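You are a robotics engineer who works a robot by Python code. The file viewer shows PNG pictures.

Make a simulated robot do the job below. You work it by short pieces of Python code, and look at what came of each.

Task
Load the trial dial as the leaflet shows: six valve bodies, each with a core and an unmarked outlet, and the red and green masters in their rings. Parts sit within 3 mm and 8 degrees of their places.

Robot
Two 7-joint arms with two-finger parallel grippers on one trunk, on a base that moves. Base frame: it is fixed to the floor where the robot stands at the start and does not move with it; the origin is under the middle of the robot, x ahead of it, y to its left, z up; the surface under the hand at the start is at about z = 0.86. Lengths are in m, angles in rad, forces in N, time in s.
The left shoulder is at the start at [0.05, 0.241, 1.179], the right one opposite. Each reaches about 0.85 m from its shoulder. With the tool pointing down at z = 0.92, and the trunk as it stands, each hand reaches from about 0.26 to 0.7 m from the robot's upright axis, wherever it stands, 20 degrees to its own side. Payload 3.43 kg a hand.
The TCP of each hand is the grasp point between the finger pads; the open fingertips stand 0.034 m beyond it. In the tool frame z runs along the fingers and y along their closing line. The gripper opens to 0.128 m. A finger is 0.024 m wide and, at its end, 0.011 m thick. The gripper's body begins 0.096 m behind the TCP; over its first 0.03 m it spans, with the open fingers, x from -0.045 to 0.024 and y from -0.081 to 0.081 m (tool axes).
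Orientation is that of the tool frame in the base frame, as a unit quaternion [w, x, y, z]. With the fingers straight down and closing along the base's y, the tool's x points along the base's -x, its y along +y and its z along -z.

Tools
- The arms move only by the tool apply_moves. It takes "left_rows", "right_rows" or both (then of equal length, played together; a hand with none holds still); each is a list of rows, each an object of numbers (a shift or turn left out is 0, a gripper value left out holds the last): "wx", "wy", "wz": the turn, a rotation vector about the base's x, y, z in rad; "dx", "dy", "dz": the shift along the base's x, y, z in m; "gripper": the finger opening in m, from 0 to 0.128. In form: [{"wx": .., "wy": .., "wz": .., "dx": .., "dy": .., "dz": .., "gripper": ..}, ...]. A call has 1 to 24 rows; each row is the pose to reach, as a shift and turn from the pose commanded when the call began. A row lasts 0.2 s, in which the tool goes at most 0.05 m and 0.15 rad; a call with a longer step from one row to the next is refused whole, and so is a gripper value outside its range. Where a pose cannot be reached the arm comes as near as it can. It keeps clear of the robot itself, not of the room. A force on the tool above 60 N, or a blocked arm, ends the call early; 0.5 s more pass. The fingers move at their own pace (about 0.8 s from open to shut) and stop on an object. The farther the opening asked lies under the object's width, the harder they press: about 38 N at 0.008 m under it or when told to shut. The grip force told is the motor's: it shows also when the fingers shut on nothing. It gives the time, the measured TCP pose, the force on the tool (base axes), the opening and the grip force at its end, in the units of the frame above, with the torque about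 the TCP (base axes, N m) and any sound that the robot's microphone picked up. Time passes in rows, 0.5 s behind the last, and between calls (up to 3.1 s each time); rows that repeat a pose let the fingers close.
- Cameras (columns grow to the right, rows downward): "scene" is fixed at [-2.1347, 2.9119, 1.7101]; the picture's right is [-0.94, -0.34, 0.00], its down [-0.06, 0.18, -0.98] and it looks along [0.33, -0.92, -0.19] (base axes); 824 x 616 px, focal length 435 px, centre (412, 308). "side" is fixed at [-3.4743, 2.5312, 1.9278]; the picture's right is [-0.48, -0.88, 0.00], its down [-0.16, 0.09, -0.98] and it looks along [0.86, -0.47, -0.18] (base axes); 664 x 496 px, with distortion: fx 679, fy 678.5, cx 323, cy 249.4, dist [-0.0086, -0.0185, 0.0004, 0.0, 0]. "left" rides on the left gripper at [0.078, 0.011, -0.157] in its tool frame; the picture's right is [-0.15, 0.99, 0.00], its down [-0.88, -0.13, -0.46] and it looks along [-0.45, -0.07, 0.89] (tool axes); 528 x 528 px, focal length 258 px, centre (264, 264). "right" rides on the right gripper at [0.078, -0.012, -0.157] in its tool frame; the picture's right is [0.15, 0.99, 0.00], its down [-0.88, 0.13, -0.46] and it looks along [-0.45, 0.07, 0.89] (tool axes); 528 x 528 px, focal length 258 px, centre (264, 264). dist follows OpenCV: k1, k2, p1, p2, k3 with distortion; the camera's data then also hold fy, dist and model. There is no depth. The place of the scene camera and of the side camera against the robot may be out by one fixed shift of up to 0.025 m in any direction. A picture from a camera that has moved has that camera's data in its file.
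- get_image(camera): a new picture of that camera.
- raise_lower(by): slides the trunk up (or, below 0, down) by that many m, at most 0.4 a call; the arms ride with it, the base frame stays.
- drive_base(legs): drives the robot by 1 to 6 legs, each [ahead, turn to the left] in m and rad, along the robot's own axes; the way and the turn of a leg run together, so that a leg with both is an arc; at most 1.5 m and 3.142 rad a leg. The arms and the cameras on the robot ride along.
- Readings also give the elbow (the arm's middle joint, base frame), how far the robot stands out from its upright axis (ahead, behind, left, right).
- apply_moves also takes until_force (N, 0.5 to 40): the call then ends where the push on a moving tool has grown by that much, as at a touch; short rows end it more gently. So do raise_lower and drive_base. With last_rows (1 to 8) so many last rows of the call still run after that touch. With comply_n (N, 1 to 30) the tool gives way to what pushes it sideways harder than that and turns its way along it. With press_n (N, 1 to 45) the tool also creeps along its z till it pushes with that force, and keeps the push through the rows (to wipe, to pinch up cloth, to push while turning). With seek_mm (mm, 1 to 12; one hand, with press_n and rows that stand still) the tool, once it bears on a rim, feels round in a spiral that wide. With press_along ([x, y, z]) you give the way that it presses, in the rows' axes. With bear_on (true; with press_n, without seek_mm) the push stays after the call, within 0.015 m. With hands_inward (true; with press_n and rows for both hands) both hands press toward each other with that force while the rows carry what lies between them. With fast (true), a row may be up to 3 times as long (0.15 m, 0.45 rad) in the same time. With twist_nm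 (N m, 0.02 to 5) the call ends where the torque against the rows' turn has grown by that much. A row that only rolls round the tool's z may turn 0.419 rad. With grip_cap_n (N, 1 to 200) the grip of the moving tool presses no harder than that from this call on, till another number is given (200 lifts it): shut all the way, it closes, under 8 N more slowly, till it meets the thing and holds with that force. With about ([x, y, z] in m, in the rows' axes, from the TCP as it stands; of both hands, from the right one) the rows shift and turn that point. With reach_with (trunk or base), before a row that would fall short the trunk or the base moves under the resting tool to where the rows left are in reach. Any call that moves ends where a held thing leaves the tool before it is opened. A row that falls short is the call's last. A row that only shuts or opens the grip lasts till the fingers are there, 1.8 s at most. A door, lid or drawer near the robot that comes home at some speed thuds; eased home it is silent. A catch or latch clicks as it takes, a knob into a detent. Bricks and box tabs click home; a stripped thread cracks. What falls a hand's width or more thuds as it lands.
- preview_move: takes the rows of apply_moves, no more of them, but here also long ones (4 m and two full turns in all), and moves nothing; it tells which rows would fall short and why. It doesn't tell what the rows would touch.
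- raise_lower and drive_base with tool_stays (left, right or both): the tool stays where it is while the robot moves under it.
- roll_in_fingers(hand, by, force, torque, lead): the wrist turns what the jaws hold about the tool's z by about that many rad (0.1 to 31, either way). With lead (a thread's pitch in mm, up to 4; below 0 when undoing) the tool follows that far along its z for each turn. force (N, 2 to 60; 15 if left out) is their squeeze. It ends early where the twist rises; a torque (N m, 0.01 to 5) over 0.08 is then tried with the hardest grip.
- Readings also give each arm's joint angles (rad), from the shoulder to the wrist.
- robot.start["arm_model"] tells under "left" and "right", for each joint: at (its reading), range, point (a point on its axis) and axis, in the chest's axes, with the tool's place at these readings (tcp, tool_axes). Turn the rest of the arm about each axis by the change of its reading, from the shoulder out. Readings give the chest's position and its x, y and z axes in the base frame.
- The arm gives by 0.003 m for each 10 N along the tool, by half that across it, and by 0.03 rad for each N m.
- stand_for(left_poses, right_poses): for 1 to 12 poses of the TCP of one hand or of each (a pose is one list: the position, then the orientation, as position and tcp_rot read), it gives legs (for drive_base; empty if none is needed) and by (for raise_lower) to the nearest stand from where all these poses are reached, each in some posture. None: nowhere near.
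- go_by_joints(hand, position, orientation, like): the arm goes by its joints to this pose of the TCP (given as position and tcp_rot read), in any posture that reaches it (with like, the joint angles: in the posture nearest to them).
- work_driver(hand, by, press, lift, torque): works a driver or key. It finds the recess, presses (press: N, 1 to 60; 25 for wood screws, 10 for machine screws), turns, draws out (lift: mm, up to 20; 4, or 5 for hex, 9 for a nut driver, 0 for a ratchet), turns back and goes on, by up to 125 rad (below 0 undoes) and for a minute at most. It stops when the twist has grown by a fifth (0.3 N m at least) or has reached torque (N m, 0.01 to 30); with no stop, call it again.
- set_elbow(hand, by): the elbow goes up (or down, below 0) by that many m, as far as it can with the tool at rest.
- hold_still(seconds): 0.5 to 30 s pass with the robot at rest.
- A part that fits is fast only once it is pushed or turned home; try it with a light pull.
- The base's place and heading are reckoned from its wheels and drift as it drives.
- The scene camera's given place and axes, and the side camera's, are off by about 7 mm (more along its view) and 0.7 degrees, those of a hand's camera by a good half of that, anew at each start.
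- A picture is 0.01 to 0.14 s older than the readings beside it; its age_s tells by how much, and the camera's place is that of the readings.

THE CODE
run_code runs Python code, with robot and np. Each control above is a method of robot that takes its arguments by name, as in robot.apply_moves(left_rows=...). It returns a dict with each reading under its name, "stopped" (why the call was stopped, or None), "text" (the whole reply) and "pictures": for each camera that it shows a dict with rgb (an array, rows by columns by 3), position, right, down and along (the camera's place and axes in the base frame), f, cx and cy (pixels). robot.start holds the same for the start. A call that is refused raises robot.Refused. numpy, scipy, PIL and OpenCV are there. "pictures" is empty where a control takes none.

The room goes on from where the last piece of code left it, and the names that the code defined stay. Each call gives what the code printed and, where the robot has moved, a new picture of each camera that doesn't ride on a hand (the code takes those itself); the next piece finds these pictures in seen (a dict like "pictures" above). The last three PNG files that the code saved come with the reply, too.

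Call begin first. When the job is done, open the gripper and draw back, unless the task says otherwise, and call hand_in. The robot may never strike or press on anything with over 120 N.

Request:
begin()

```text
The code runs in /workdir/runs/start0.
time: 0.0
left_position: [0.2078, 0.4718, 1.12]
left_tcp_rot: [0.0, 0.0, 1.0, -0.001]
left_contact_force: [-0.4, 0.2, -0.1]
left_torque: [0.02, -0.01, -0.03]
left_finger_gap: 0.128
left_gripper_force: 0.1
left_joint angles: [1.789, -0.101, 1.063, 2.131, 1.086, 1.88, 0.979]
left_elbow: [0.3519, 0.2314, 1.2541]
right_position: [0.4248, -0.1209, 1.1798]
right_tcp_rot: [0.001, 0.001, 1.0, 0.002]
right_contact_force: [0.3, -0.5, 0.5]
right_torque: [-0.02, -0.02, -0.02]
right_finger_gap: 0.128
right_gripper_force: 0.0
right_joint angles: [2.063, 0.499, -1.47, 1.574, -1.119, 1.887, -1.969]
right_elbow: [0.2975, -0.3745, 1.3129]
trunk travel left (down, up): [-0.35, 0.051]
robot x, y, heading: [-0.0008, 0.0026, -0.0]
stands out: [0.469, 0.28, 0.553, 0.435]
chest position: [0.0009, 0.0007, 1.1782]
chest axes: [[1.0, 0.0, 0.0], [0.0, 1.0, 0.0], [0.0, 0.0, 1.0]]
at 0 s; pictures: scene, side
```

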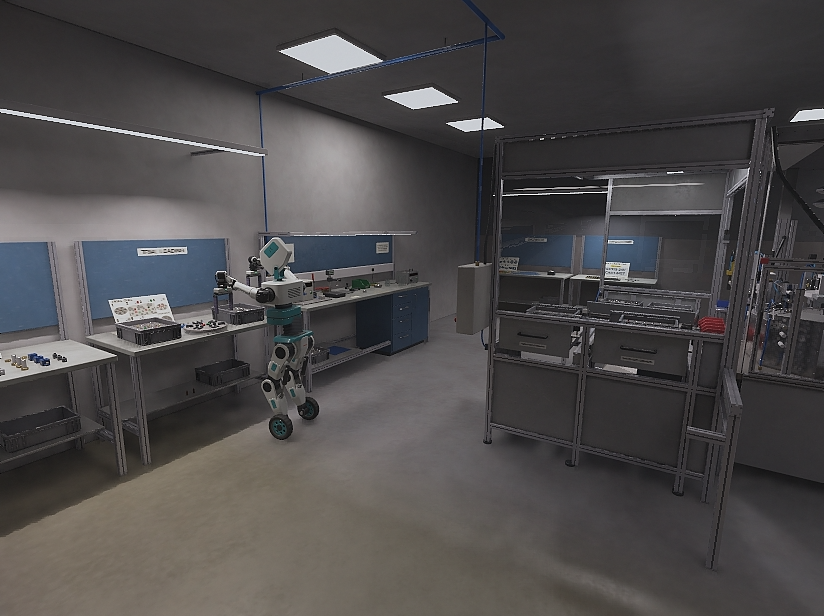

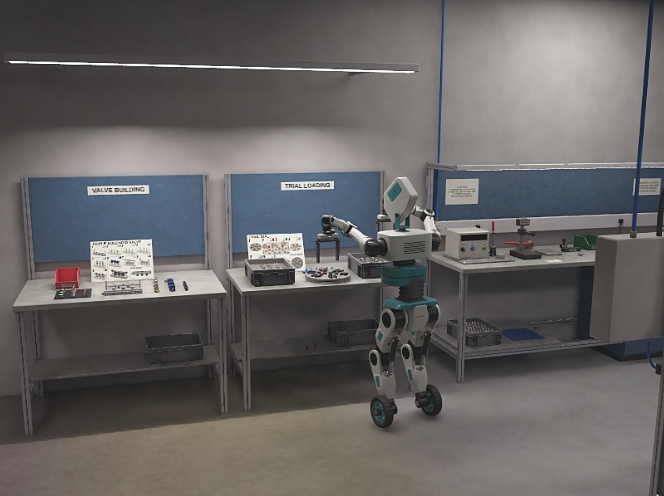

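```python
from PIL import Image
import json, time
print(robot.start.keys())
print(robot.start['arm_model'])
def save(p,name,scale=1):
    im=Image.fromarray(p['rgb'])
    if scale!=1: im=im.resize((int(im.width*scale),int(im.height*scale)),Image.LANCZOS)
    im.save(name)
for c in ['left','right']:
    r=robot.get_image(camera=c)
    p=r['pictures'][c]
    print({k:v for k,v in p.items() if k!='rgb'})
    save(p,c+'.png',2)
print(r['text'])
s=robot.start['pictures']['side']
Image.fromarray(s['rgb'][200:330,220:440]).resize((1320,780),Image.LANCZOS).save('side.png')
```

```text
dict_keys(['stopped', 'text', 'time', 'left_position', 'left_tcp_rot', 'left_contact_force', 'left_torque', 'left_finger_gap', 'left_gripper_force', 'left_joint angles', 'left_elbow', 'right_position', 'right_tcp_rot', 'right_contact_force', 'right_torque', 'right_finger_gap', 'right_gripper_force', 'right_joint angles', 'right_elbow', 'trunk travel left (down, up)', 'robot x, y, heading', 'stands out', 'chest position', 'chest axes', 'pictures', 'arm_model'])
{'left': {'at': [1.78844, -0.1021, 1.06378, 2.13017, 1.08629, 1.87972, 0.97983], 'range': [[-1.15192, 2.96706], [-0.40143, 2.56563], [-2.56563, 2.56563], [0.03491, 2.51327], [-2.86234, 2.86234], [-2.00713, 2.00713], [-3.00197, 3.00197]], 'point': [[0.05, 0.1767, 0.0], [0.05, 0.2411, 0.0], [0.1403, 0.2317, 0.02], [0.3508, 0.2269, 0.0764], [0.3161, 0.3104, 0.1145], [0.2078, 0.4718, 0.1766], [0.2078, 0.4718, 0.1216]], 'axis': [[0.0, -1.0, 0.0], [-0.2159, 0.0, 0.9764], [-0.9713, 0.1019, -0.2148], [-0.237, -0.4831, 0.8429], [0.5306, -0.7911, -0.3042], [-0.8305, -0.557, -0.0001], [0.0, -0.0003, 1.0]], 'slides': [False, False, False, False, False, False, False], 'tcp': [0.2078, 0.4719, -0.0594], 'tool_axes': [[-1.0, 0.0001, 0.0], [0.0001, 1.0, 0.0003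], [0.0, 0.0003, -1.0]]}, 'right': {'at': [2.06333, 0.49916, -1.46922, 1.57341, -1.11788, 1.8874, -1.9696], 'range': [[-1.15192, 2.96706], [-0.40143, 2.56563], [-2.56563, 2.56563], [0.03491, 2.51327], [-2.86234, 2.86234], [-2.00713, 2.00713], [-3.00197, 3.00197]], 'point': [[0.05, -0.1768, 0.0], [0.05, -0.2412, 0.0], [0.122, -0.2857, 0.0386], [0.2973, -0.3721, 0.135], [0.3483, -0.2976, 0.1734], [0.4237, -0.1192, 0.2373], [0.4237, -0.1191, 0.1823]], 'axis': [[0.0, -1.0, 0.0], [0.4728, 0.0, -0.8812], [0.7737, -0.4786, 0.4151], [-0.5131, -0.089, 0.8537], [0.3696, 0.8748, 0.3133], [-0.9211, 0.3894, -0.0005], [0.0013, 0.0018, -1.0]], 'slides': [False, False, False, False, False, False, False], 'tcp': [0.424, -0.1187, 0.0013], 'tool_axes': [[-1.0, 0.0012, -0.0013], [0.0012, 1.0, 0.0018], [0.0013, 0.0018, -1.0]]}}
{'position': array([0.1299, 0.4821, 1.2771]), 'right': array([1.474e-01, 9.891e-01, 3.000e-04]), 'down': array([ 0.8798, -0.1312,  0.4569]), 'along': array([ 0.4519, -0.067 , -0.8896]), 'f': 257.6, 'cx': 264.0, 'cy': 264.0, 'age_s': 0.024}
{'position': array([ 0.3458, -0.1306,  1.3365]), 'right': array([-0.1438,  0.9896,  0.0027]), 'down': array([0.8808, 0.1268, 0.4562]), 'along': array([ 0.4512,  0.068 , -0.8899]), 'f': 257.6, 'cx': 264.0, 'cy': 264.0, 'age_s': 0.034}
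taken
at 0 s; pictures: left.png, right.png, side.png
```

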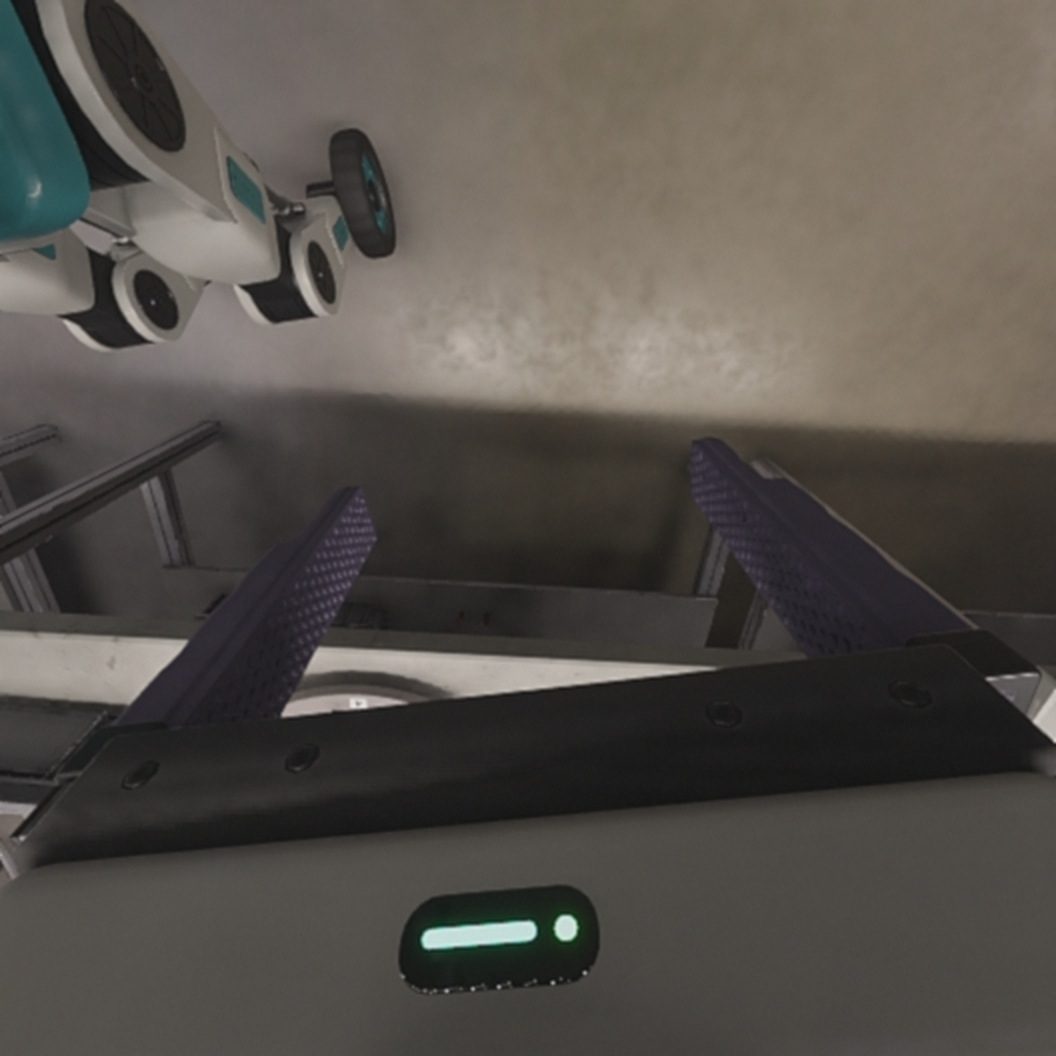

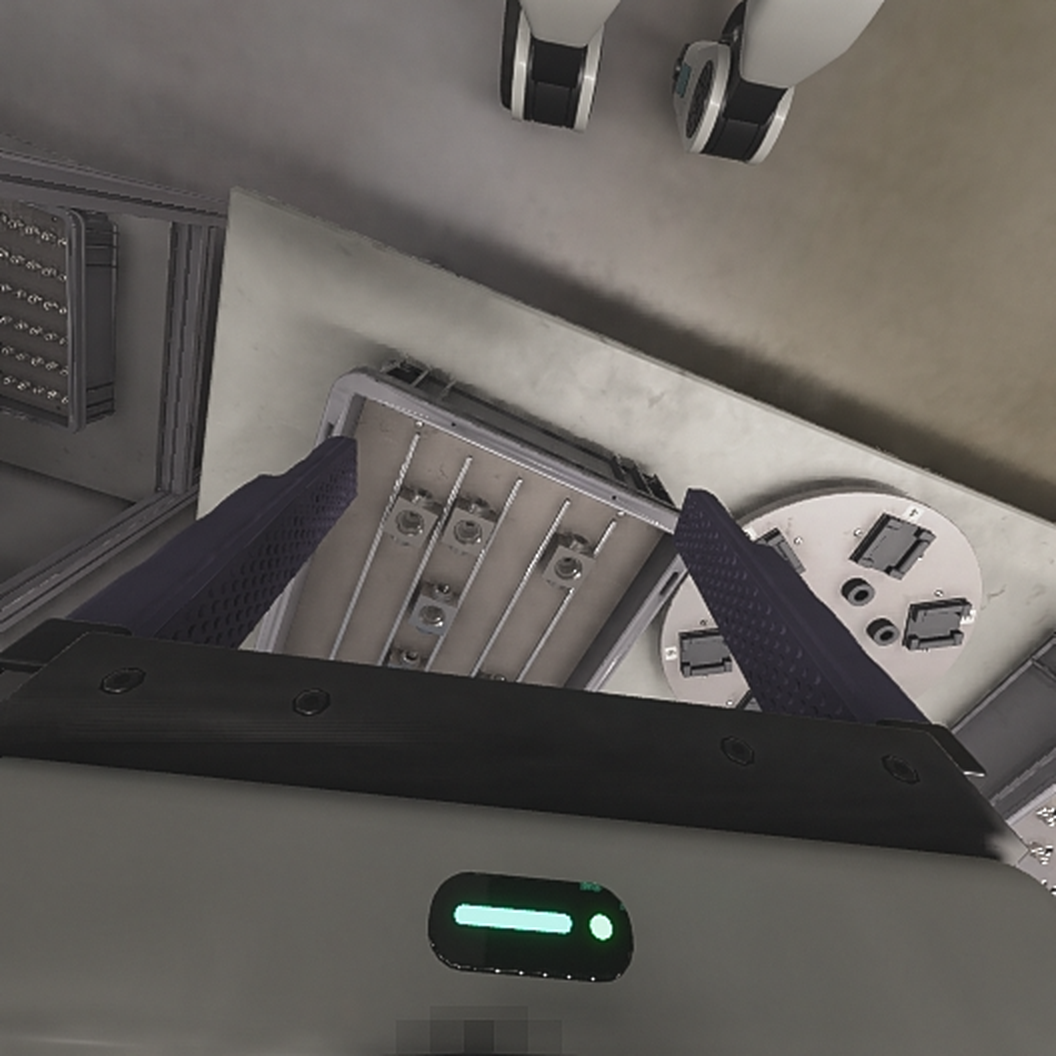

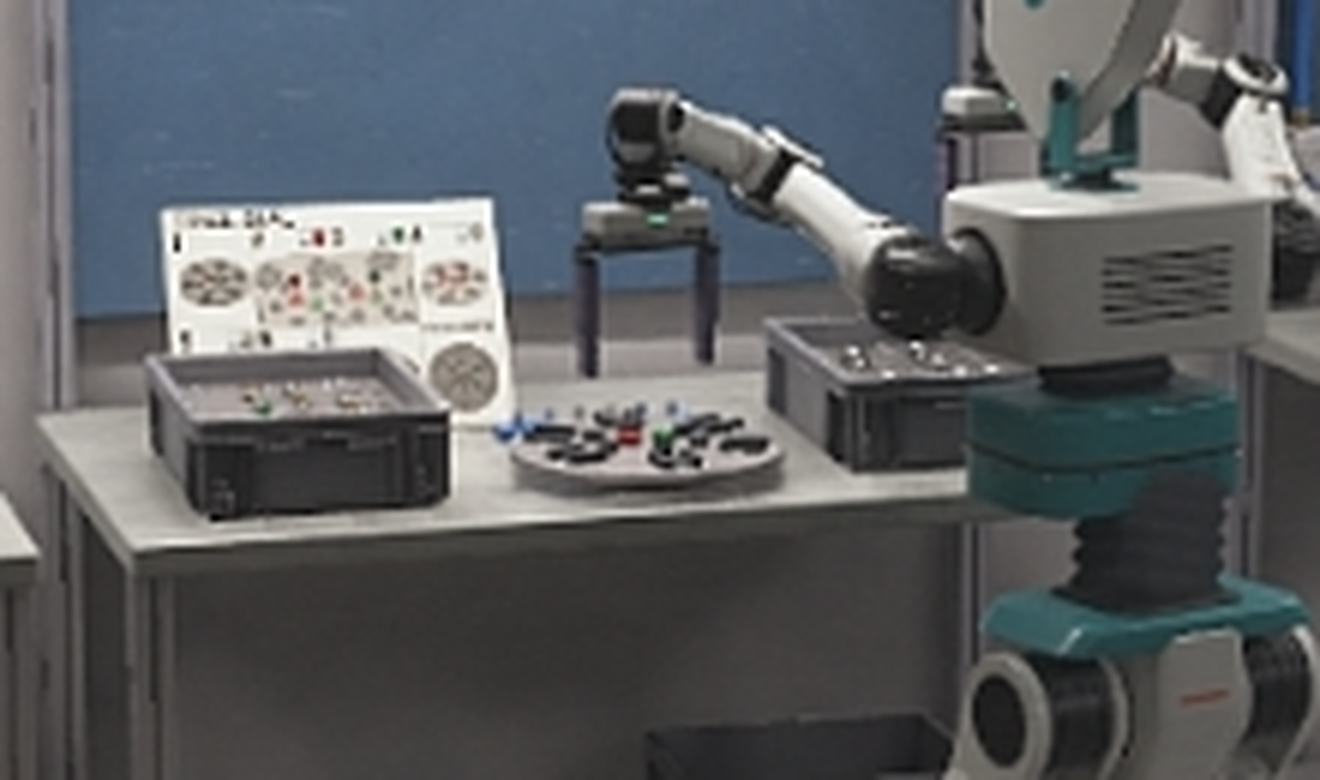

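```python
from scipy.spatial.transform import Rotation as Rot
import cv2
np.set_printoptions(precision=4,suppress=True,linewidth=160)
def ray(p,u,v):
    d=np.array(p['along'])+np.array(p['right'])*(u-p['cx'])/p['f']+np.array(p['down'])*(v-p['cy'])/p.get('fy',p['f'])
    return np.array(p['position']),d/np.linalg.norm(d)
def onz(p,u,v,z):
    o,d=ray(p,u,v); return o+d*(z-o[2])/d[2]
def proj(p,X):
    d=np.atleast_2d(np.array(X,float))-np.array(p['position'])
    w=d@np.array(p['along'])
    o=np.stack([p['cx']+p['f']*(d@np.array(p['right']))/w,p['cy']+p.get('fy',p['f'])*(d@np.array(p['down']))/w],-1)
    return o[0] if np.ndim(X)==1 else o
def tri(obs):
    A=np.zeros((3,3));b=np.zeros(3)
    for p,u,v in obs:
        o,d=ray(p,u,v);M=np.eye(3)-np.outer(d,d);A+=M;b+=M@o
    X=np.linalg.solve(A,b)
    return X,[proj(p,X)-[u,v] for p,u,v in obs]
def q2R(q): return Rot.from_quat([q[1],q[2],q[3],q[0]]).as_matrix()
def R2q(R):
    q=Rot.from_matrix(R).as_quat(); return [float(q[3]),float(q[0]),float(q[1]),float(q[2])]
pr=robot.get_image(camera='right')['pictures']['right']
for n,u,v in [('corner',232,187),('edge',1056,523),('side',198,510),('dial',826,610)]:
    print(n,onz(pr,u/2,v/2,0.86))
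s=robot.start['pictures']['side']
for n,u,v in [('FL',130,557),('BL',35,420),('leafL',180,440),('leafR',515,425),('dial',645,460),('binL_FL',205,515),('binL_FR',445,500)]:
    print(n,onz(s,220+u/6,200+v/6,0.86))
print(robot.get_image(camera='right').keys())
import inspect
print([m for m in dir(robot) if not m.startswith('_')])
```

```text
corner [ 0.3262 -0.364   0.86  ]
edge [0.5036 0.4471 0.86  ]
side [ 0.6149 -0.43    0.86  ]
dial [0.6427 0.2553 0.86  ]
FL [0.5417 0.9299 0.86  ]
BL [1.2627 0.7658 0.86  ]
leafL [1.0661 0.6519 0.86  ]
leafR [0.9463 0.2514 0.86  ]
dial [0.6936 0.2066 0.86  ]
binL_FL [0.6842 0.7814 0.86  ]
binL_FR [0.6204 0.5104 0.86  ]
dict_keys(['stopped', 'text', 'taken', 'pictures'])
['Refused', 'start']
at 0 s; pictures: none, as the robot has not moved
```

```python
ST={}
def upd(r):
    for k,v in r.items():
        if k not in('pictures',): ST[k]=v
    return r
upd(robot.start)
def pos(h): return np.array(ST[h+'_position'],float)
def rot(h): return q2R(ST[h+'_tcp_rot'])
R0=np.diag([-1.,1,-1])
def Rz(a): return Rot.from_euler('z',a,degrees=True).as_matrix()
def Ry(a): return Rot.from_euler('y',a,degrees=True).as_matrix()
def Rx(a): return Rot.from_euler('x',a,degrees=True).as_matrix()
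def RD(yaw=0,pitch=0,roll=0): return Rz(yaw)@Ry(-pitch)@Rx(roll)@R0   # pitch>0: fingers swing forward
def mkrows(dp,w,step=0.04,astep=0.12,g=None,nmin=1):
    n=int(max(nmin,np.ceil(np.linalg.norm(dp)/step),np.ceil(np.linalg.norm(w)/astep)))
    rows=[]
    for i in range(1,n+1):
        t=i/n
        r=dict(dx=float(dp[0]*t),dy=float(dp[1]*t),dz=float(dp[2]*t),wx=float(w[0]*t),wy=float(w[1]*t),wz=float(w[2]*t))
        if g is not None: r['gripper']=float(g)
        rows.append(r)
    return rows
def brief(h):
    return f"{h} p={pos(h)} gap={ST[h+'_finger_gap']} gf={ST[h+'_gripper_force']} F={ST[h+'_contact_force']} T={ST[h+'_torque']} stop={ST['stopped']}"
def delta(h,P=None,R=None):
    dp=np.zeros(3) if P is None else np.array(P,float)-pos(h)
    w=np.zeros(3) if R is None else Rot.from_matrix(R@rot(h).T).as_rotvec()
    return dp,w
def prev(h,P=None,R=None):
    dp,w=delta(h,P,R)
    n=int(min(24,max(1,np.ceil(np.linalg.norm(dp)/0.04),np.ceil(np.linalg.norm(w)/0.12))))
    rows=mkrows(dp,w,9,9,nmin=n)
    r=robot.preview_move(**{h+'_rows':rows}); return r
def move(h,P=None,R=None,g=None,step=0.04,astep=0.12,verbose=True,**kw):
    while True:
        dp,w=delta(h,P,R)
        rows=mkrows(dp,w,step,astep,g)
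        r=upd(robot.apply_moves(**{h+'_rows':rows[:24]},**kw))
        if len(rows)<=24 or r['stopped']: break
    dp,w=delta(h,P,R)
    if verbose or r['stopped'] or np.linalg.norm(dp)>0.004: print(brief(h),'err',dp*1000,np.degrees(w))
    return r
PICS={}
def snap(h,name=None,scale=2,flip=True):
    p=robot.get_image(camera=h)['pictures'][h]
    p['tcp']=pos(h);p['R']=rot(h)
    if name:
        PICS[name]=p
        save(p,name+'.png',scale)
    return p
print(prev('left',[0.50,0.50,1.2],RD(-5,55))['text'])
```

```text
every row is in reach
at 0 s; pictures: scene, side
```

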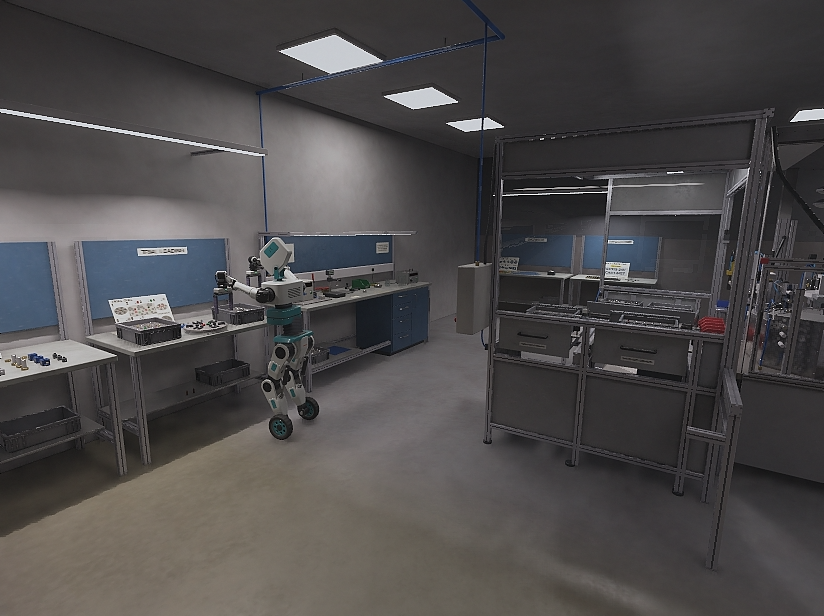

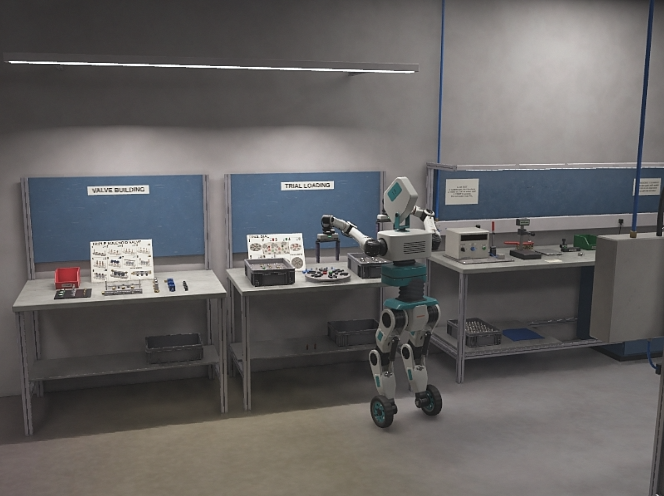

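```python
move('left',[0.62,0.48,1.2],RD(-5,45))
p=snap('left','ov1')
Image.fromarray(p['rgb'][::-1,::-1]).resize((1056,1056),Image.LANCZOS).save('ov1.png')
```

```text
left p=[0.6202 0.4772 1.1991] gap=0.128 gf=0.0 F=[-0.3, -0.7, 0.5] T=[0.01, -0.01, -0.01] stop=None err [-0.2  2.8  0.9] [-0.1189  0.0773 -0.2128]
at 3 s; pictures: scene, side, ov1.png
```

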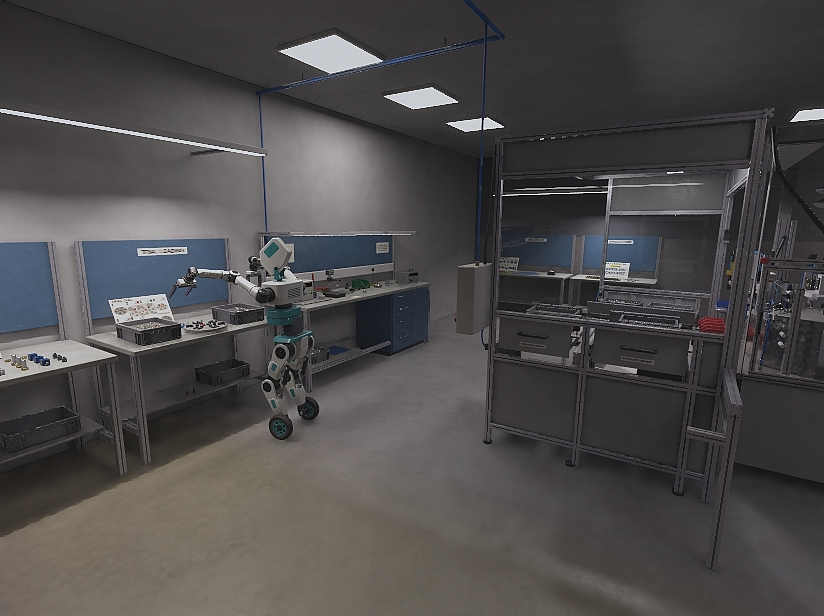

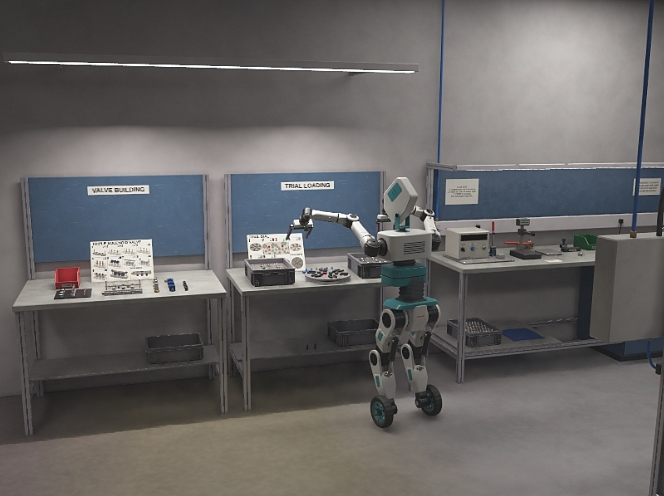

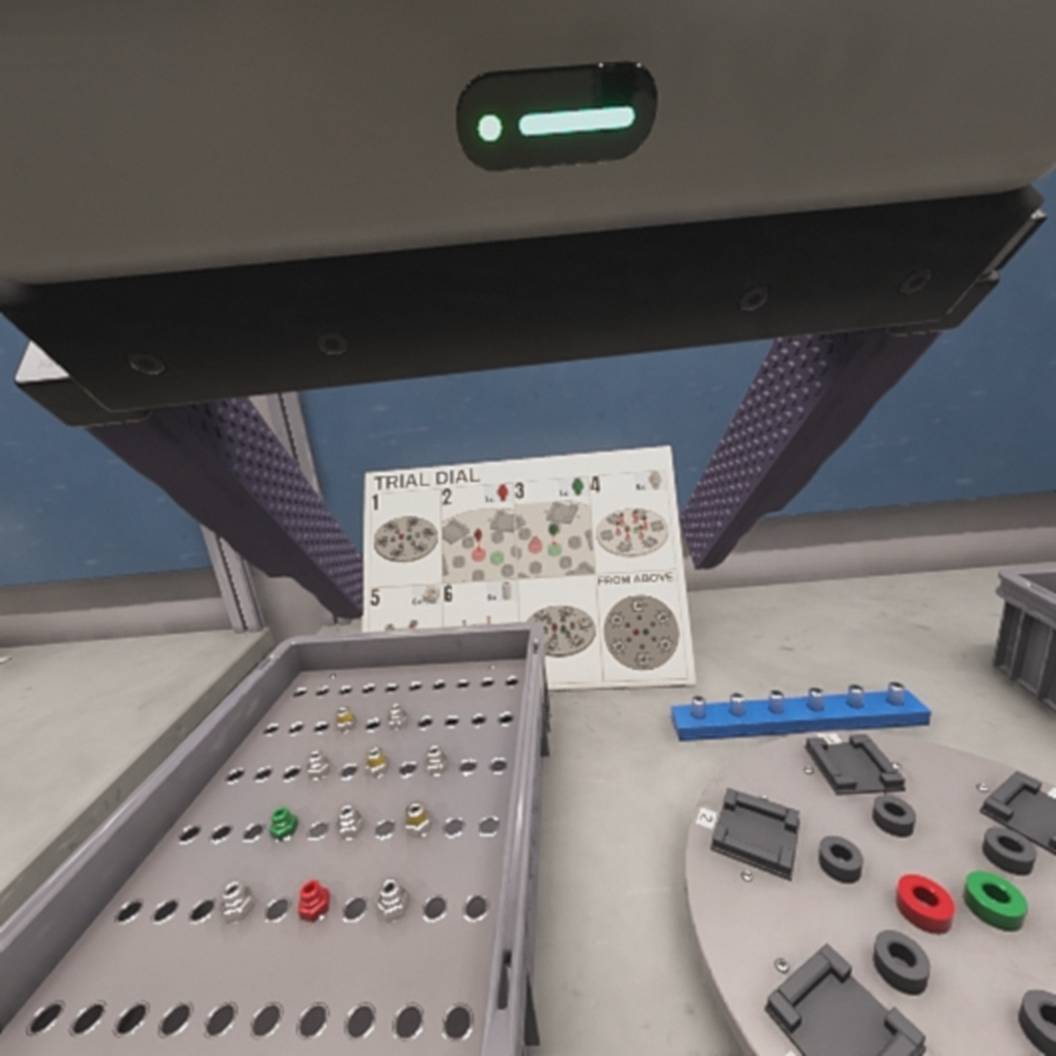

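```python
pl0={'position': np.array([0.1299, 0.4821, 1.2771]), 'right': np.array([1.474e-01, 9.891e-01, 3.000e-04]), 'down': np.array([ 0.8798, -0.1312,  0.4569]), 'along': np.array([ 0.4519, -0.067 , -0.8896]), 'f': 257.6, 'cx': 264.0, 'cy': 264.0}
print('Lknee',tri([(pl0,290/2,322/2),(pr,735/2,162/2)]))
print('Rknee',tri([(pl0,115/2,350/2),(pr,555/2,130/2)]))
for u,v in [(0,612),(400,630),(720,648)]: print('edge',onz(pl0,u/2,v/2,0.83),onz(pl0,u/2,(v+18)/2,0.86))
print('leg foot',onz(pl0,220/2,425/2,0.0),onz(pl0,760/2,462/2,0.0))
print('teal',onz(pl0,88/2,200/2,0.9))
p=PICS['ov1']
def f1(u,v): return (1056-u)/2,(1056-v)/2
for n,u,v,z in [('leafBR',695,683,.86),('leafB',548,688,.86),('strip',676,738,.86),('strip2',930,722,.86),('red',925,893,.9),('green',995,888,.9),('binBL',287,640,.98),('binBR',542,622,.98)]:
    print(n,onz(p,*f1(u,v),z))
print(ST['stands out'],ST['robot x, y, heading'],ST['chest position'])
```

```text
Lknee (array([0.167 , 0.1332, 0.4733]), [array([3.0764, 4.4898]), array([ 0.3521, -6.0756])])
Rknee (array([ 0.1683, -0.1202,  0.4937]), [array([5.009 , 5.3288]), array([-0.6031, -8.2182])])
edge [ 0.3735 -0.1222  0.83  ] [ 0.3777 -0.0953  0.86  ]
edge [0.4597 0.2926 0.83  ] [0.4602 0.2993 0.86  ]
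edge [0.5363 0.6369 0.83  ] [0.5336 0.627  0.86  ]
leg foot [ 0.3745 -0.3407  0.    ] [0.6763 1.0145 0.    ]
teal [0.0551 0.2176 0.9   ]
leafBR [0.952  0.2402 0.86  ]
leafB [1.002  0.4133 0.86  ]
strip [0.8725 0.3038 0.86  ]
strip2 [0.8159 0.0532 0.86  ]
red [0.6522 0.2378 0.9   ]
green [0.6437 0.1944 0.9   ]
binBL [1.0232 0.7047 0.98  ]
binBR [0.9538 0.4196 0.98  ]
[0.658, 0.28, 0.564, 0.435] [-0.0008, 0.0026, -0.0] [0.0004, 0.0003, 1.1778]
at 3 s; pictures: none, as the robot has not moved
```

```python
move('left',[0.38,0.36,1.2],RD(0,0))
r=upd(robot.drive_base(legs=[[0,np.radians(77.7)],[0.36,0],[0,-np.radians(90)]]))
print(r['text'])
```

```text
left p=[0.3815 0.3623 1.2018] gap=0.128 gf=0.1 F=[0.2, 0.5, 0.5] T=[0.01, -0.01, 0.02] stop=None err [-1.5 -2.3 -1.8] [0.2292 0.     0.    ]
time: 15.5
left_position: [0.5181, 0.6303, 1.1997]
left_tcp_rot: [0.0, 0.11, 0.994, -0.002]
left_contact_force: [0.1, -0.3, -0.1]
left_torque: [0.0, 0.01, 0.02]
left_finger_gap: 0.128
left_gripper_force: 0.0
left_joint angles: [2.773, -0.346, 2.311, 1.679, 0.504, 1.47, 2.32]
left_elbow: [0.2659, 0.466, 1.4517]
right_position: [0.4559, 0.1506, 1.1796]
right_tcp_rot: [0.001, 0.11, 0.994, 0.001]
right_contact_force: [0.5, 0.0, 1.0]
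right_torque: [-0.01, -0.03, 0.0]
right_finger_gap: 0.128
right_gripper_force: 0.1
right_joint angles: [2.061, 0.497, -1.468, 1.573, -1.119, 1.888, -1.969]
right_elbow: [0.2787, -0.0687, 1.3091]
trunk travel left (down, up): [-0.35, 0.051]
robot x, y, heading: [0.0695, 0.3614, -0.218]
stands out: [0.469, 0.28, 0.444, 0.435]
chest position: [0.0672, 0.3577, 1.1774]
chest axes: [[0.9761, -0.2171, 0.0], [0.2171, 0.9761, -0.0002], [0.0, 0.0002, 1.0]]
at 16 s; pictures: scene, side
```

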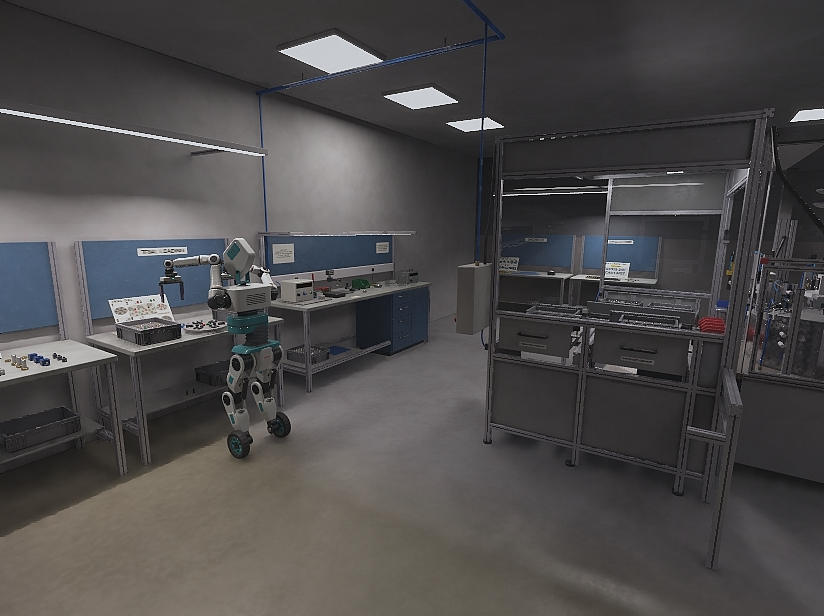

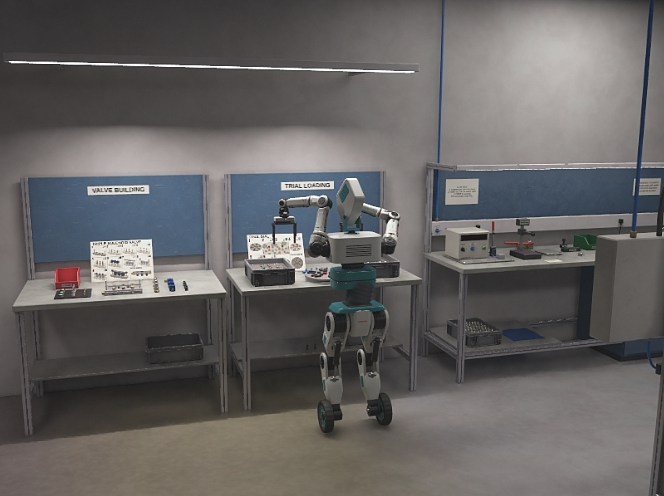

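```python
r=upd(robot.drive_base(legs=[[0.16,0]]))
print(r['text'])
snap('left','l');snap('right','r');
```

```text
time: 17.3
left_position: [0.6757, 0.5951, 1.2003]
left_tcp_rot: [0.0, 0.11, 0.994, -0.002]
left_contact_force: [0.6, 0.8, -0.3]
left_torque: [-0.02, 0.01, -0.02]
left_finger_gap: 0.128
left_gripper_force: 0.1
left_joint angles: [2.773, -0.346, 2.311, 1.679, 0.504, 1.47, 2.32]
left_elbow: [0.4231, 0.4357, 1.449]
right_position: [0.614, 0.1177, 1.1795]
right_tcp_rot: [0.001, 0.11, 0.994, 0.001]
right_contact_force: [-0.8, -0.3, -0.4]
right_torque: [0.03, 0.01, 0.0]
right_finger_gap: 0.128
right_gripper_force: 0.2
right_joint angles: [2.061, 0.497, -1.468, 1.573, -1.119, 1.888, -1.969]
right_elbow: [0.436, -0.1023, 1.3131]
trunk travel left (down, up): [-0.35, 0.051]
robot x, y, heading: [0.2261, 0.3251, -0.221]
stands out: [0.469, 0.28, 0.444, 0.435]
chest position: [0.2256, 0.3227, 1.1775]
chest axes: [[0.9762, -0.2166, -0.0004], [0.2166, 0.9763, 0.0], [0.0004, -0.0001, 1.0]]
at 17 s; pictures: scene, side, l.png, r.png
```

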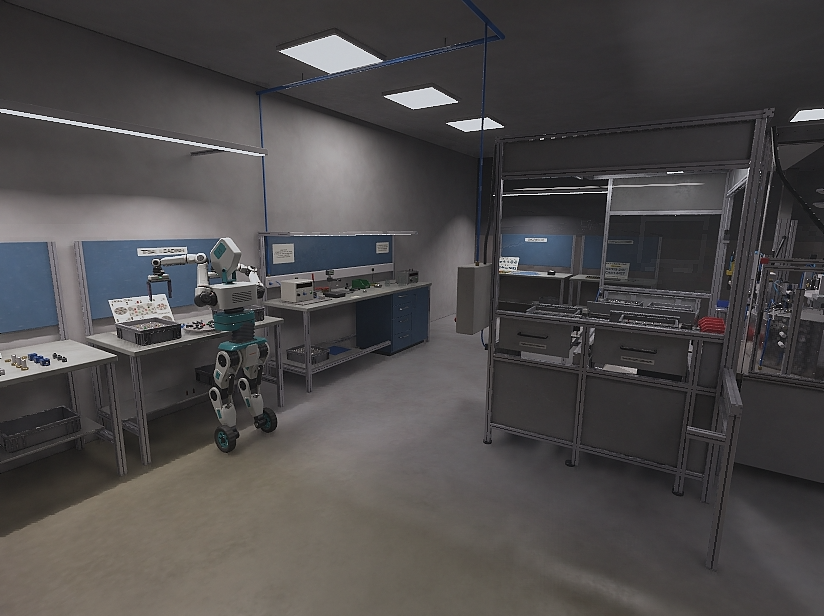

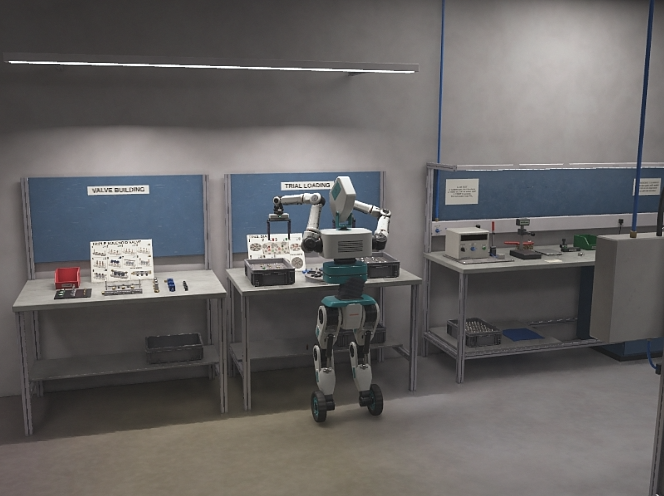

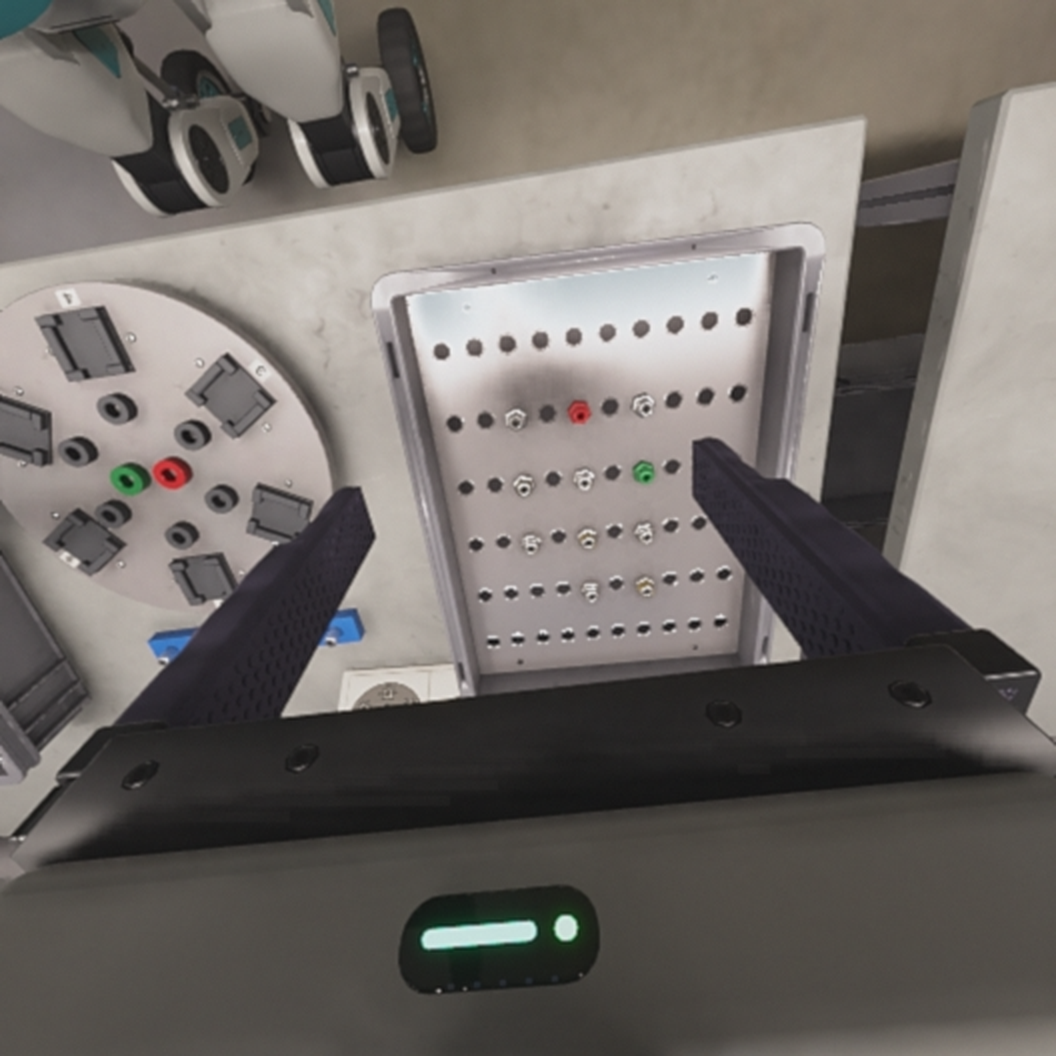

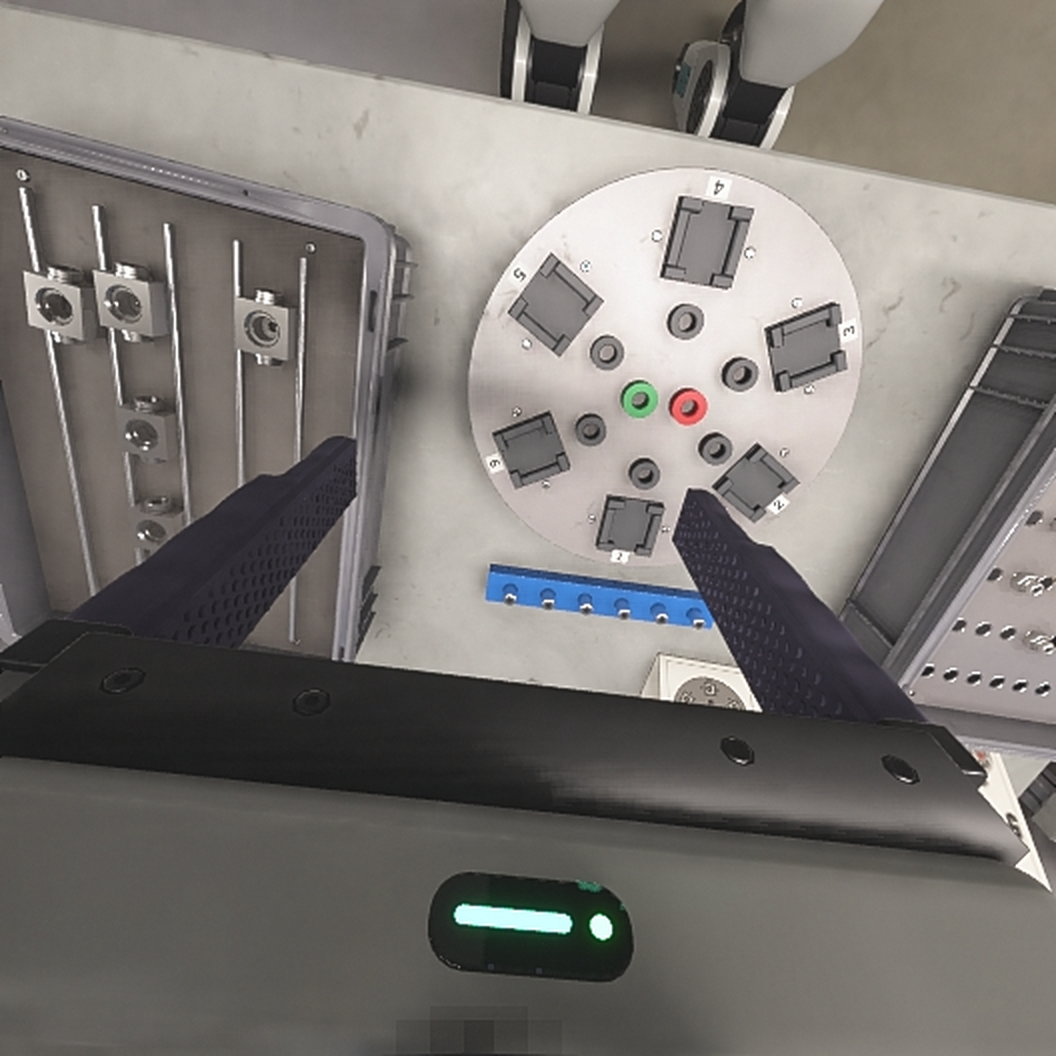

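```python
O=np.array([0.2256,0.3227,0]); H=Rz(-12.5)
def toL(P): return H.T@(np.array(P,float)-O)
def toB(P): return O+H@np.array(P,float)
def pos(h): return toL(ST[h+'_position'])
def rot(h): return H.T@q2R(ST[h+'_tcp_rot'])
def force(h): return H.T@np.array(ST[h+'_contact_force'])
_mk=mkrows
def mkrows(dp,w,step=0.04,astep=0.12,g=None,nmin=1): return _mk(H@dp,H@w,step,astep,g,nmin)
def picL(p):
    q=dict(p);q['position']=toL(p['position'])
    for k in('right','down','along'): q[k]=H.T@np.array(p[k])
    return q
def show(p,name,scale=2,flip=True,box=None):
    a=p['rgb']
    if box is not None: a=a[max(0,int(box[1])):int(box[3]),max(0,int(box[0])):int(box[2])]
    if flip: a=a[::-1,::-1]
    Image.fromarray(np.ascontiguousarray(a)).resize((int(a.shape[1]*scale),int(a.shape[0]*scale)),Image.BICUBIC).save(name+'.png')
def snap(h,name=None,scale=2,flip=True,sv=True):
    p=picL(robot.get_image(camera=h)['pictures'][h])
    p['tcp']=pos(h);p['R']=rot(h);p['hand']=h;p['gap']=ST[h+'_finger_gap']
    if name:
        PICS[name]=p
        if sv: show(p,name,scale,flip)
    return p
PICS['L0']=snap('left');PICS['R0']=snap('right')
print(pos('left'),pos('right'))
CAM={'left':np.array([0.078,0.011,-0.157]),'right':np.array([0.078,-0.012,-0.157])}
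def campose(h,C,R): return np.array(C)-R@CAM[h]
po=picL(PICS['ov1']);pl=PICS['L0'];pr=PICS['R0']
print('leaf BR',tri([(po,*f1(695,683)),(pl,341/2,671/2),(pr,660/2,654/2)]))
print('red ring',tri([(po,*f1(925,893)),(pl,168/2,473/2),(pr,688/2,407/2)]))
print('green ring',tri([(pl,126/2,481/2),(pr,640/2,400/2)]))
print('red master',tri([(po,*f1(314,886)),(pl,581/2,415/2)]))
for u,v in[(366,472),(670,447)]:
    o,d=ray(po,*f1(u,v)); print(o+d*(0.80-o[0])/d[0])
print('bin',tri([(po,*f1(540,624)),(pl,463/2,700/2)]))
R=RD(0,60);P=campose('left',[0.52,0.27,1.15],R);print(P,prev('left',P,R)['text'])
```

```text
[0.3805 0.3634 1.2003] [ 0.4236 -0.1161  1.1795]
leaf BR (array([0.7141, 0.0794, 0.8737]), [array([-0.3643,  1.5622]), array([0.9585, 0.5033]), array([-0.2433, -2.1474])])
red ring (array([0.4273, 0.0173, 0.9125]), [array([0.9431, 0.9534]), array([0.5019, 1.446 ]), array([ 0.0238, -2.3586])])
green ring (array([ 0.4282, -0.0231,  0.9149]), [array([0.5045, 1.337 ]), array([ 0.1726, -1.5738])])
red master (array([0.4149, 0.3974, 0.9577]), [array([ 0.8742, -0.8421]), array([-0.4546,  0.6626])])
[0.8    0.4533 1.1449]
[0.8    0.0844 1.1383]
bin (array([0.6683, 0.2538, 0.9891]), [array([ 0.177, -0.246]), array([-0.2495,  0.2881])])
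[0.695 0.259 1.139] left hand would fall short: row 5, 6, 7, 8, 9 (row 5: the arm would meet the robot's body; short by 0.026 m and 0.07 rad; another posture of the arm reaches the last pose; with reach_with the robot looks for a place from which the rows are in reach)
at 17 s; pictures: scene, side
```

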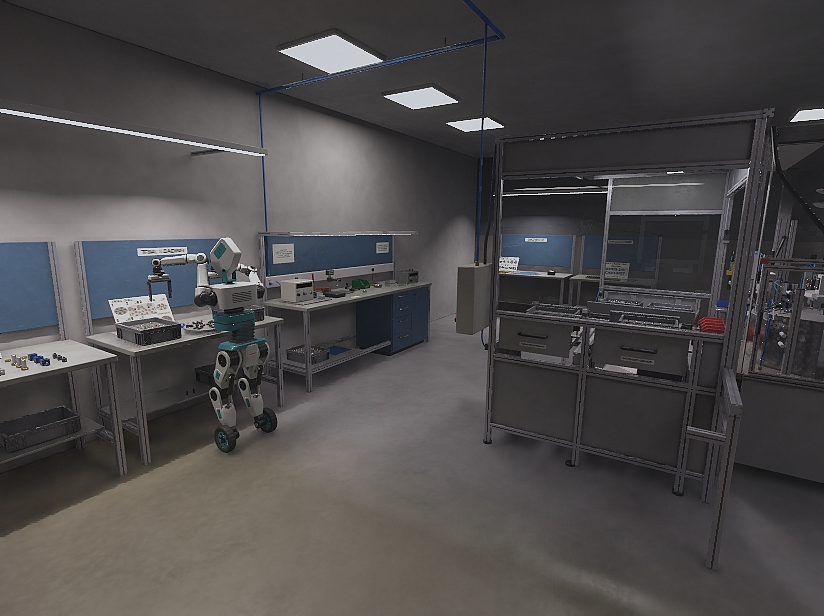

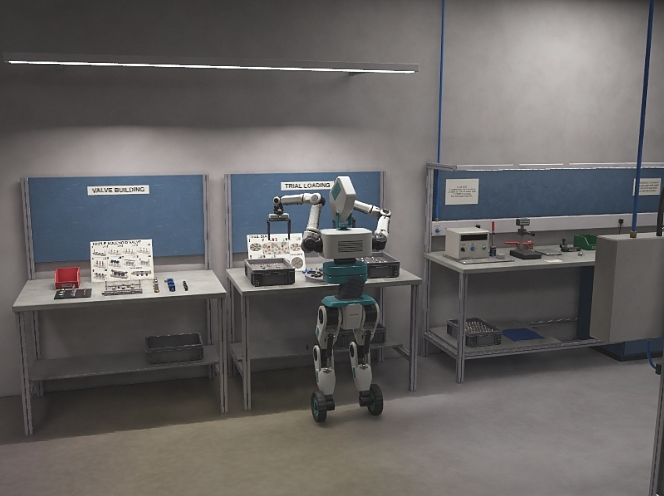

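```python
AM=robot.start['arm_model']
from scipy.optimize import least_squares
def fk(h,q):
    m=AM[h];R=np.eye(3);t=np.zeros(3);pts=[]
    for i in range(7):
        a=np.array(m['axis'][i]);a=a/np.linalg.norm(a);p=np.array(m['point'][i])
        pts.append(R@p+t)
        Ri=Rot.from_rotvec(a*(q[i]-m['at'][i])).as_matrix()
        t=R@(p-Ri@p)+t;R=R@Ri
    return R@np.array(m['tcp'])+t,R@np.array(m['tool_axes']).T,pts
def chest():
    return toL(ST['chest position']),H.T@np.array(ST['chest axes'])
def ik(h,P,R,q0,w=0.01):
    c=toL(ST['chest position'])
    rg=np.array(AM[h]['range'])
    def f(q):
        p,r,_=fk(h,q)
        return np.r_[(p+c-P)*10,Rot.from_matrix(r@R.T).as_rotvec(),w*(q-q0)]
    s=least_squares(f,np.clip(q0,rg[:,0]+.03,rg[:,1]-.03),bounds=(rg[:,0]+.02,rg[:,1]-.02))
    return s.x,np.linalg.norm(s.fun[:3])/10,np.linalg.norm(s.fun[3:6]),fk(h,s.x)[2][3]+c
QN={'left':np.array([2.063,0.499,1.47,1.574,1.119,1.887,1.969]),'right':np.array([2.063,0.499,-1.47,1.574,-1.119,1.887,-1.969])}
for h in QN:
    p,r,_=fk(h,ST[h+'_joint angles']);print(p+toL(ST['chest position']),pos(h))
def gj(h,P,R,like=None):
    if like is None: like=ik(h,np.array(P),R,QN[h])[0]
    r=upd(robot.go_by_joints(hand=h,position=[float(x) for x in toB(P)],orientation=R2q(H@R),like=[float(x) for x in like]))
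    print(brief(h),ST[h+'_joint angles'],toL(ST[h+'_elbow']))
    return r
print(ik('left',P,R,QN['left']))
print(ik('left',np.array([.5,.3,1.2]),RD(0,30),QN['left']))
gj('left',[.5,.3,1.2],RD(0,30))
print(prev('left',P,R)['text'])
```

```text
[0.3809 0.3621 1.1996] [0.3805 0.3634 1.2003]
[ 0.424  -0.118   1.1782] [ 0.4236 -0.1161  1.1795]
(array([ 2.3812, -0.3814,  2.5456,  1.5762,  1.9518,  0.6482,  1.6267]), np.float64(0.004535426748521383), np.float64(0.10311917652059543), array([0.2631, 0.1361, 1.3777]))
(array([ 2.8729, -0.3814,  2.5456,  1.7989,  0.8725,  0.9848,  2.3206]), np.float64(0.001425362847082993), np.float64(0.033688399305623284), array([0.1434, 0.1361, 1.4546]))
Traceback (most recent call last):
  File "code9", line 32, in <module>
    gj('left',[.5,.3,1.2],RD(0,30))
    ~~^^^^^^^^^^^^^^^^^^^^^^^^^^^^^
  File "code9", line 27, in gj
    r=upd(robot.go_by_joints(hand=h,position=[float(x) for x in toB(P)],orientation=R2q(H@R),like=[float(x) for x in like]))
          ~~~~~~~~~~~~~~~~~~^^^^^^^^^^^^^^^^^^^^^^^^^^^^^^^^^^^^^^^^^^^^^^^^^^^^^^^^^^^^^^^^^^^^^^^^^^^^^^^^^^^^^^^^^^^^^^^
Refused: it found no way there; nothing moved
at 17 s; pictures: scene, side
```

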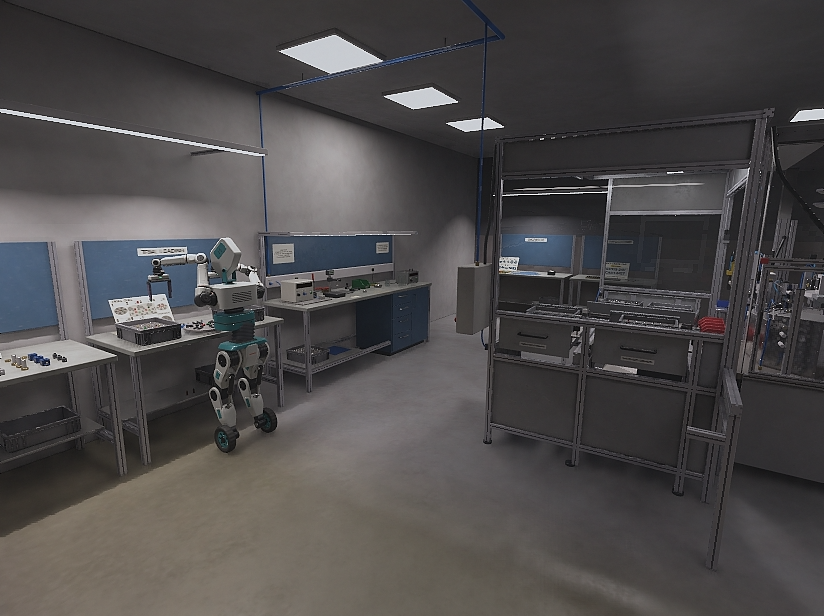

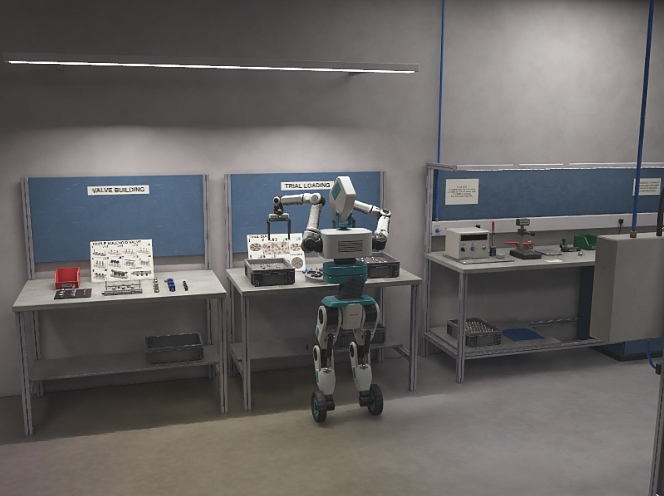

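```python
q=QN['right']
print(fk('right',q)[:2],fk('right',q)[2][3])
print(fk('left',q)[:2],fk('left',q)[2][3])
QN['left']=q.copy()
print(ik('left',P,R,QN['left']))
print(ik('left',np.array([.5,.3,1.2]),RD(0,30),QN['left']))
print(ik('left',np.array([.42,.3,1.2]),RD(0,0),QN['left']))
print(ik('left',np.array([.42,.0,0.95]),RD(0,0),QN['left']))
print(ik('left',np.array([.55,.4,1.0]),RD(0,0),QN['left']))
```

```text
(array([ 0.4242, -0.1188,  0.0009]), array([[-1.    ,  0.0018,  0.0018],
       [ 0.0018,  1.    ,  0.0008],
       [-0.0018,  0.0008, -1.    ]])) [ 0.2974 -0.3721  0.1349]
(array([0.4241, 0.1189, 0.001 ]), array([[-1.    , -0.002 ,  0.0019],
       [-0.002 ,  1.    , -0.0008],
       [-0.0019, -0.0008, -1.    ]])) [0.2972 0.3722 0.1349]
(array([ 1.8025,  0.8357, -1.6451,  1.6272, -2.2509,  0.9754, -2.112 ]), np.float64(4.290185100417411e-06), np.float64(0.00024450758023541086), array([0.267 , 0.4578, 1.2273]))
(array([ 2.0884,  1.0326, -1.4667,  1.8182, -1.5494,  1.6676, -2.3552]), np.float64(2.8290448236132984e-06), np.float64(9.660304368497732e-05), array([0.2017, 0.4972, 1.2664]))
(array([ 2.2567,  0.9077, -1.6784,  1.593 , -1.1193,  1.9871, -2.3828]), np.float64(3.4479725437201257e-06), np.float64(6.552943376339818e-05), array([0.211 , 0.4733, 1.3066]))
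(array([ 1.6959,  0.2285, -1.689 ,  1.6576, -1.4565,  1.4715, -1.7255]), np.float64(2.471112465330966e-06), np.float64(7.236273441477605e-05), array([0.3543, 0.2922, 1.2135]))
(array([ 1.7681,  0.8854, -1.7113,  1.1886, -1.46  ,  1.6291, -2.844 ]), np.float64(5.046067796019328e-06), np.float64(0.00011247059748988831), array([0.2579, 0.4687, 1.2163]))
at 17 s; pictures: none, as the robot has not moved
```

```python
try:
    gj('left',[.45,.33,1.25],RD(0,25))
    print(prev('left',P,R)['text'])
except robot.Refused as e: print(e)
```

```text
it found no way there; nothing moved
at 17 s; pictures: scene, side
```

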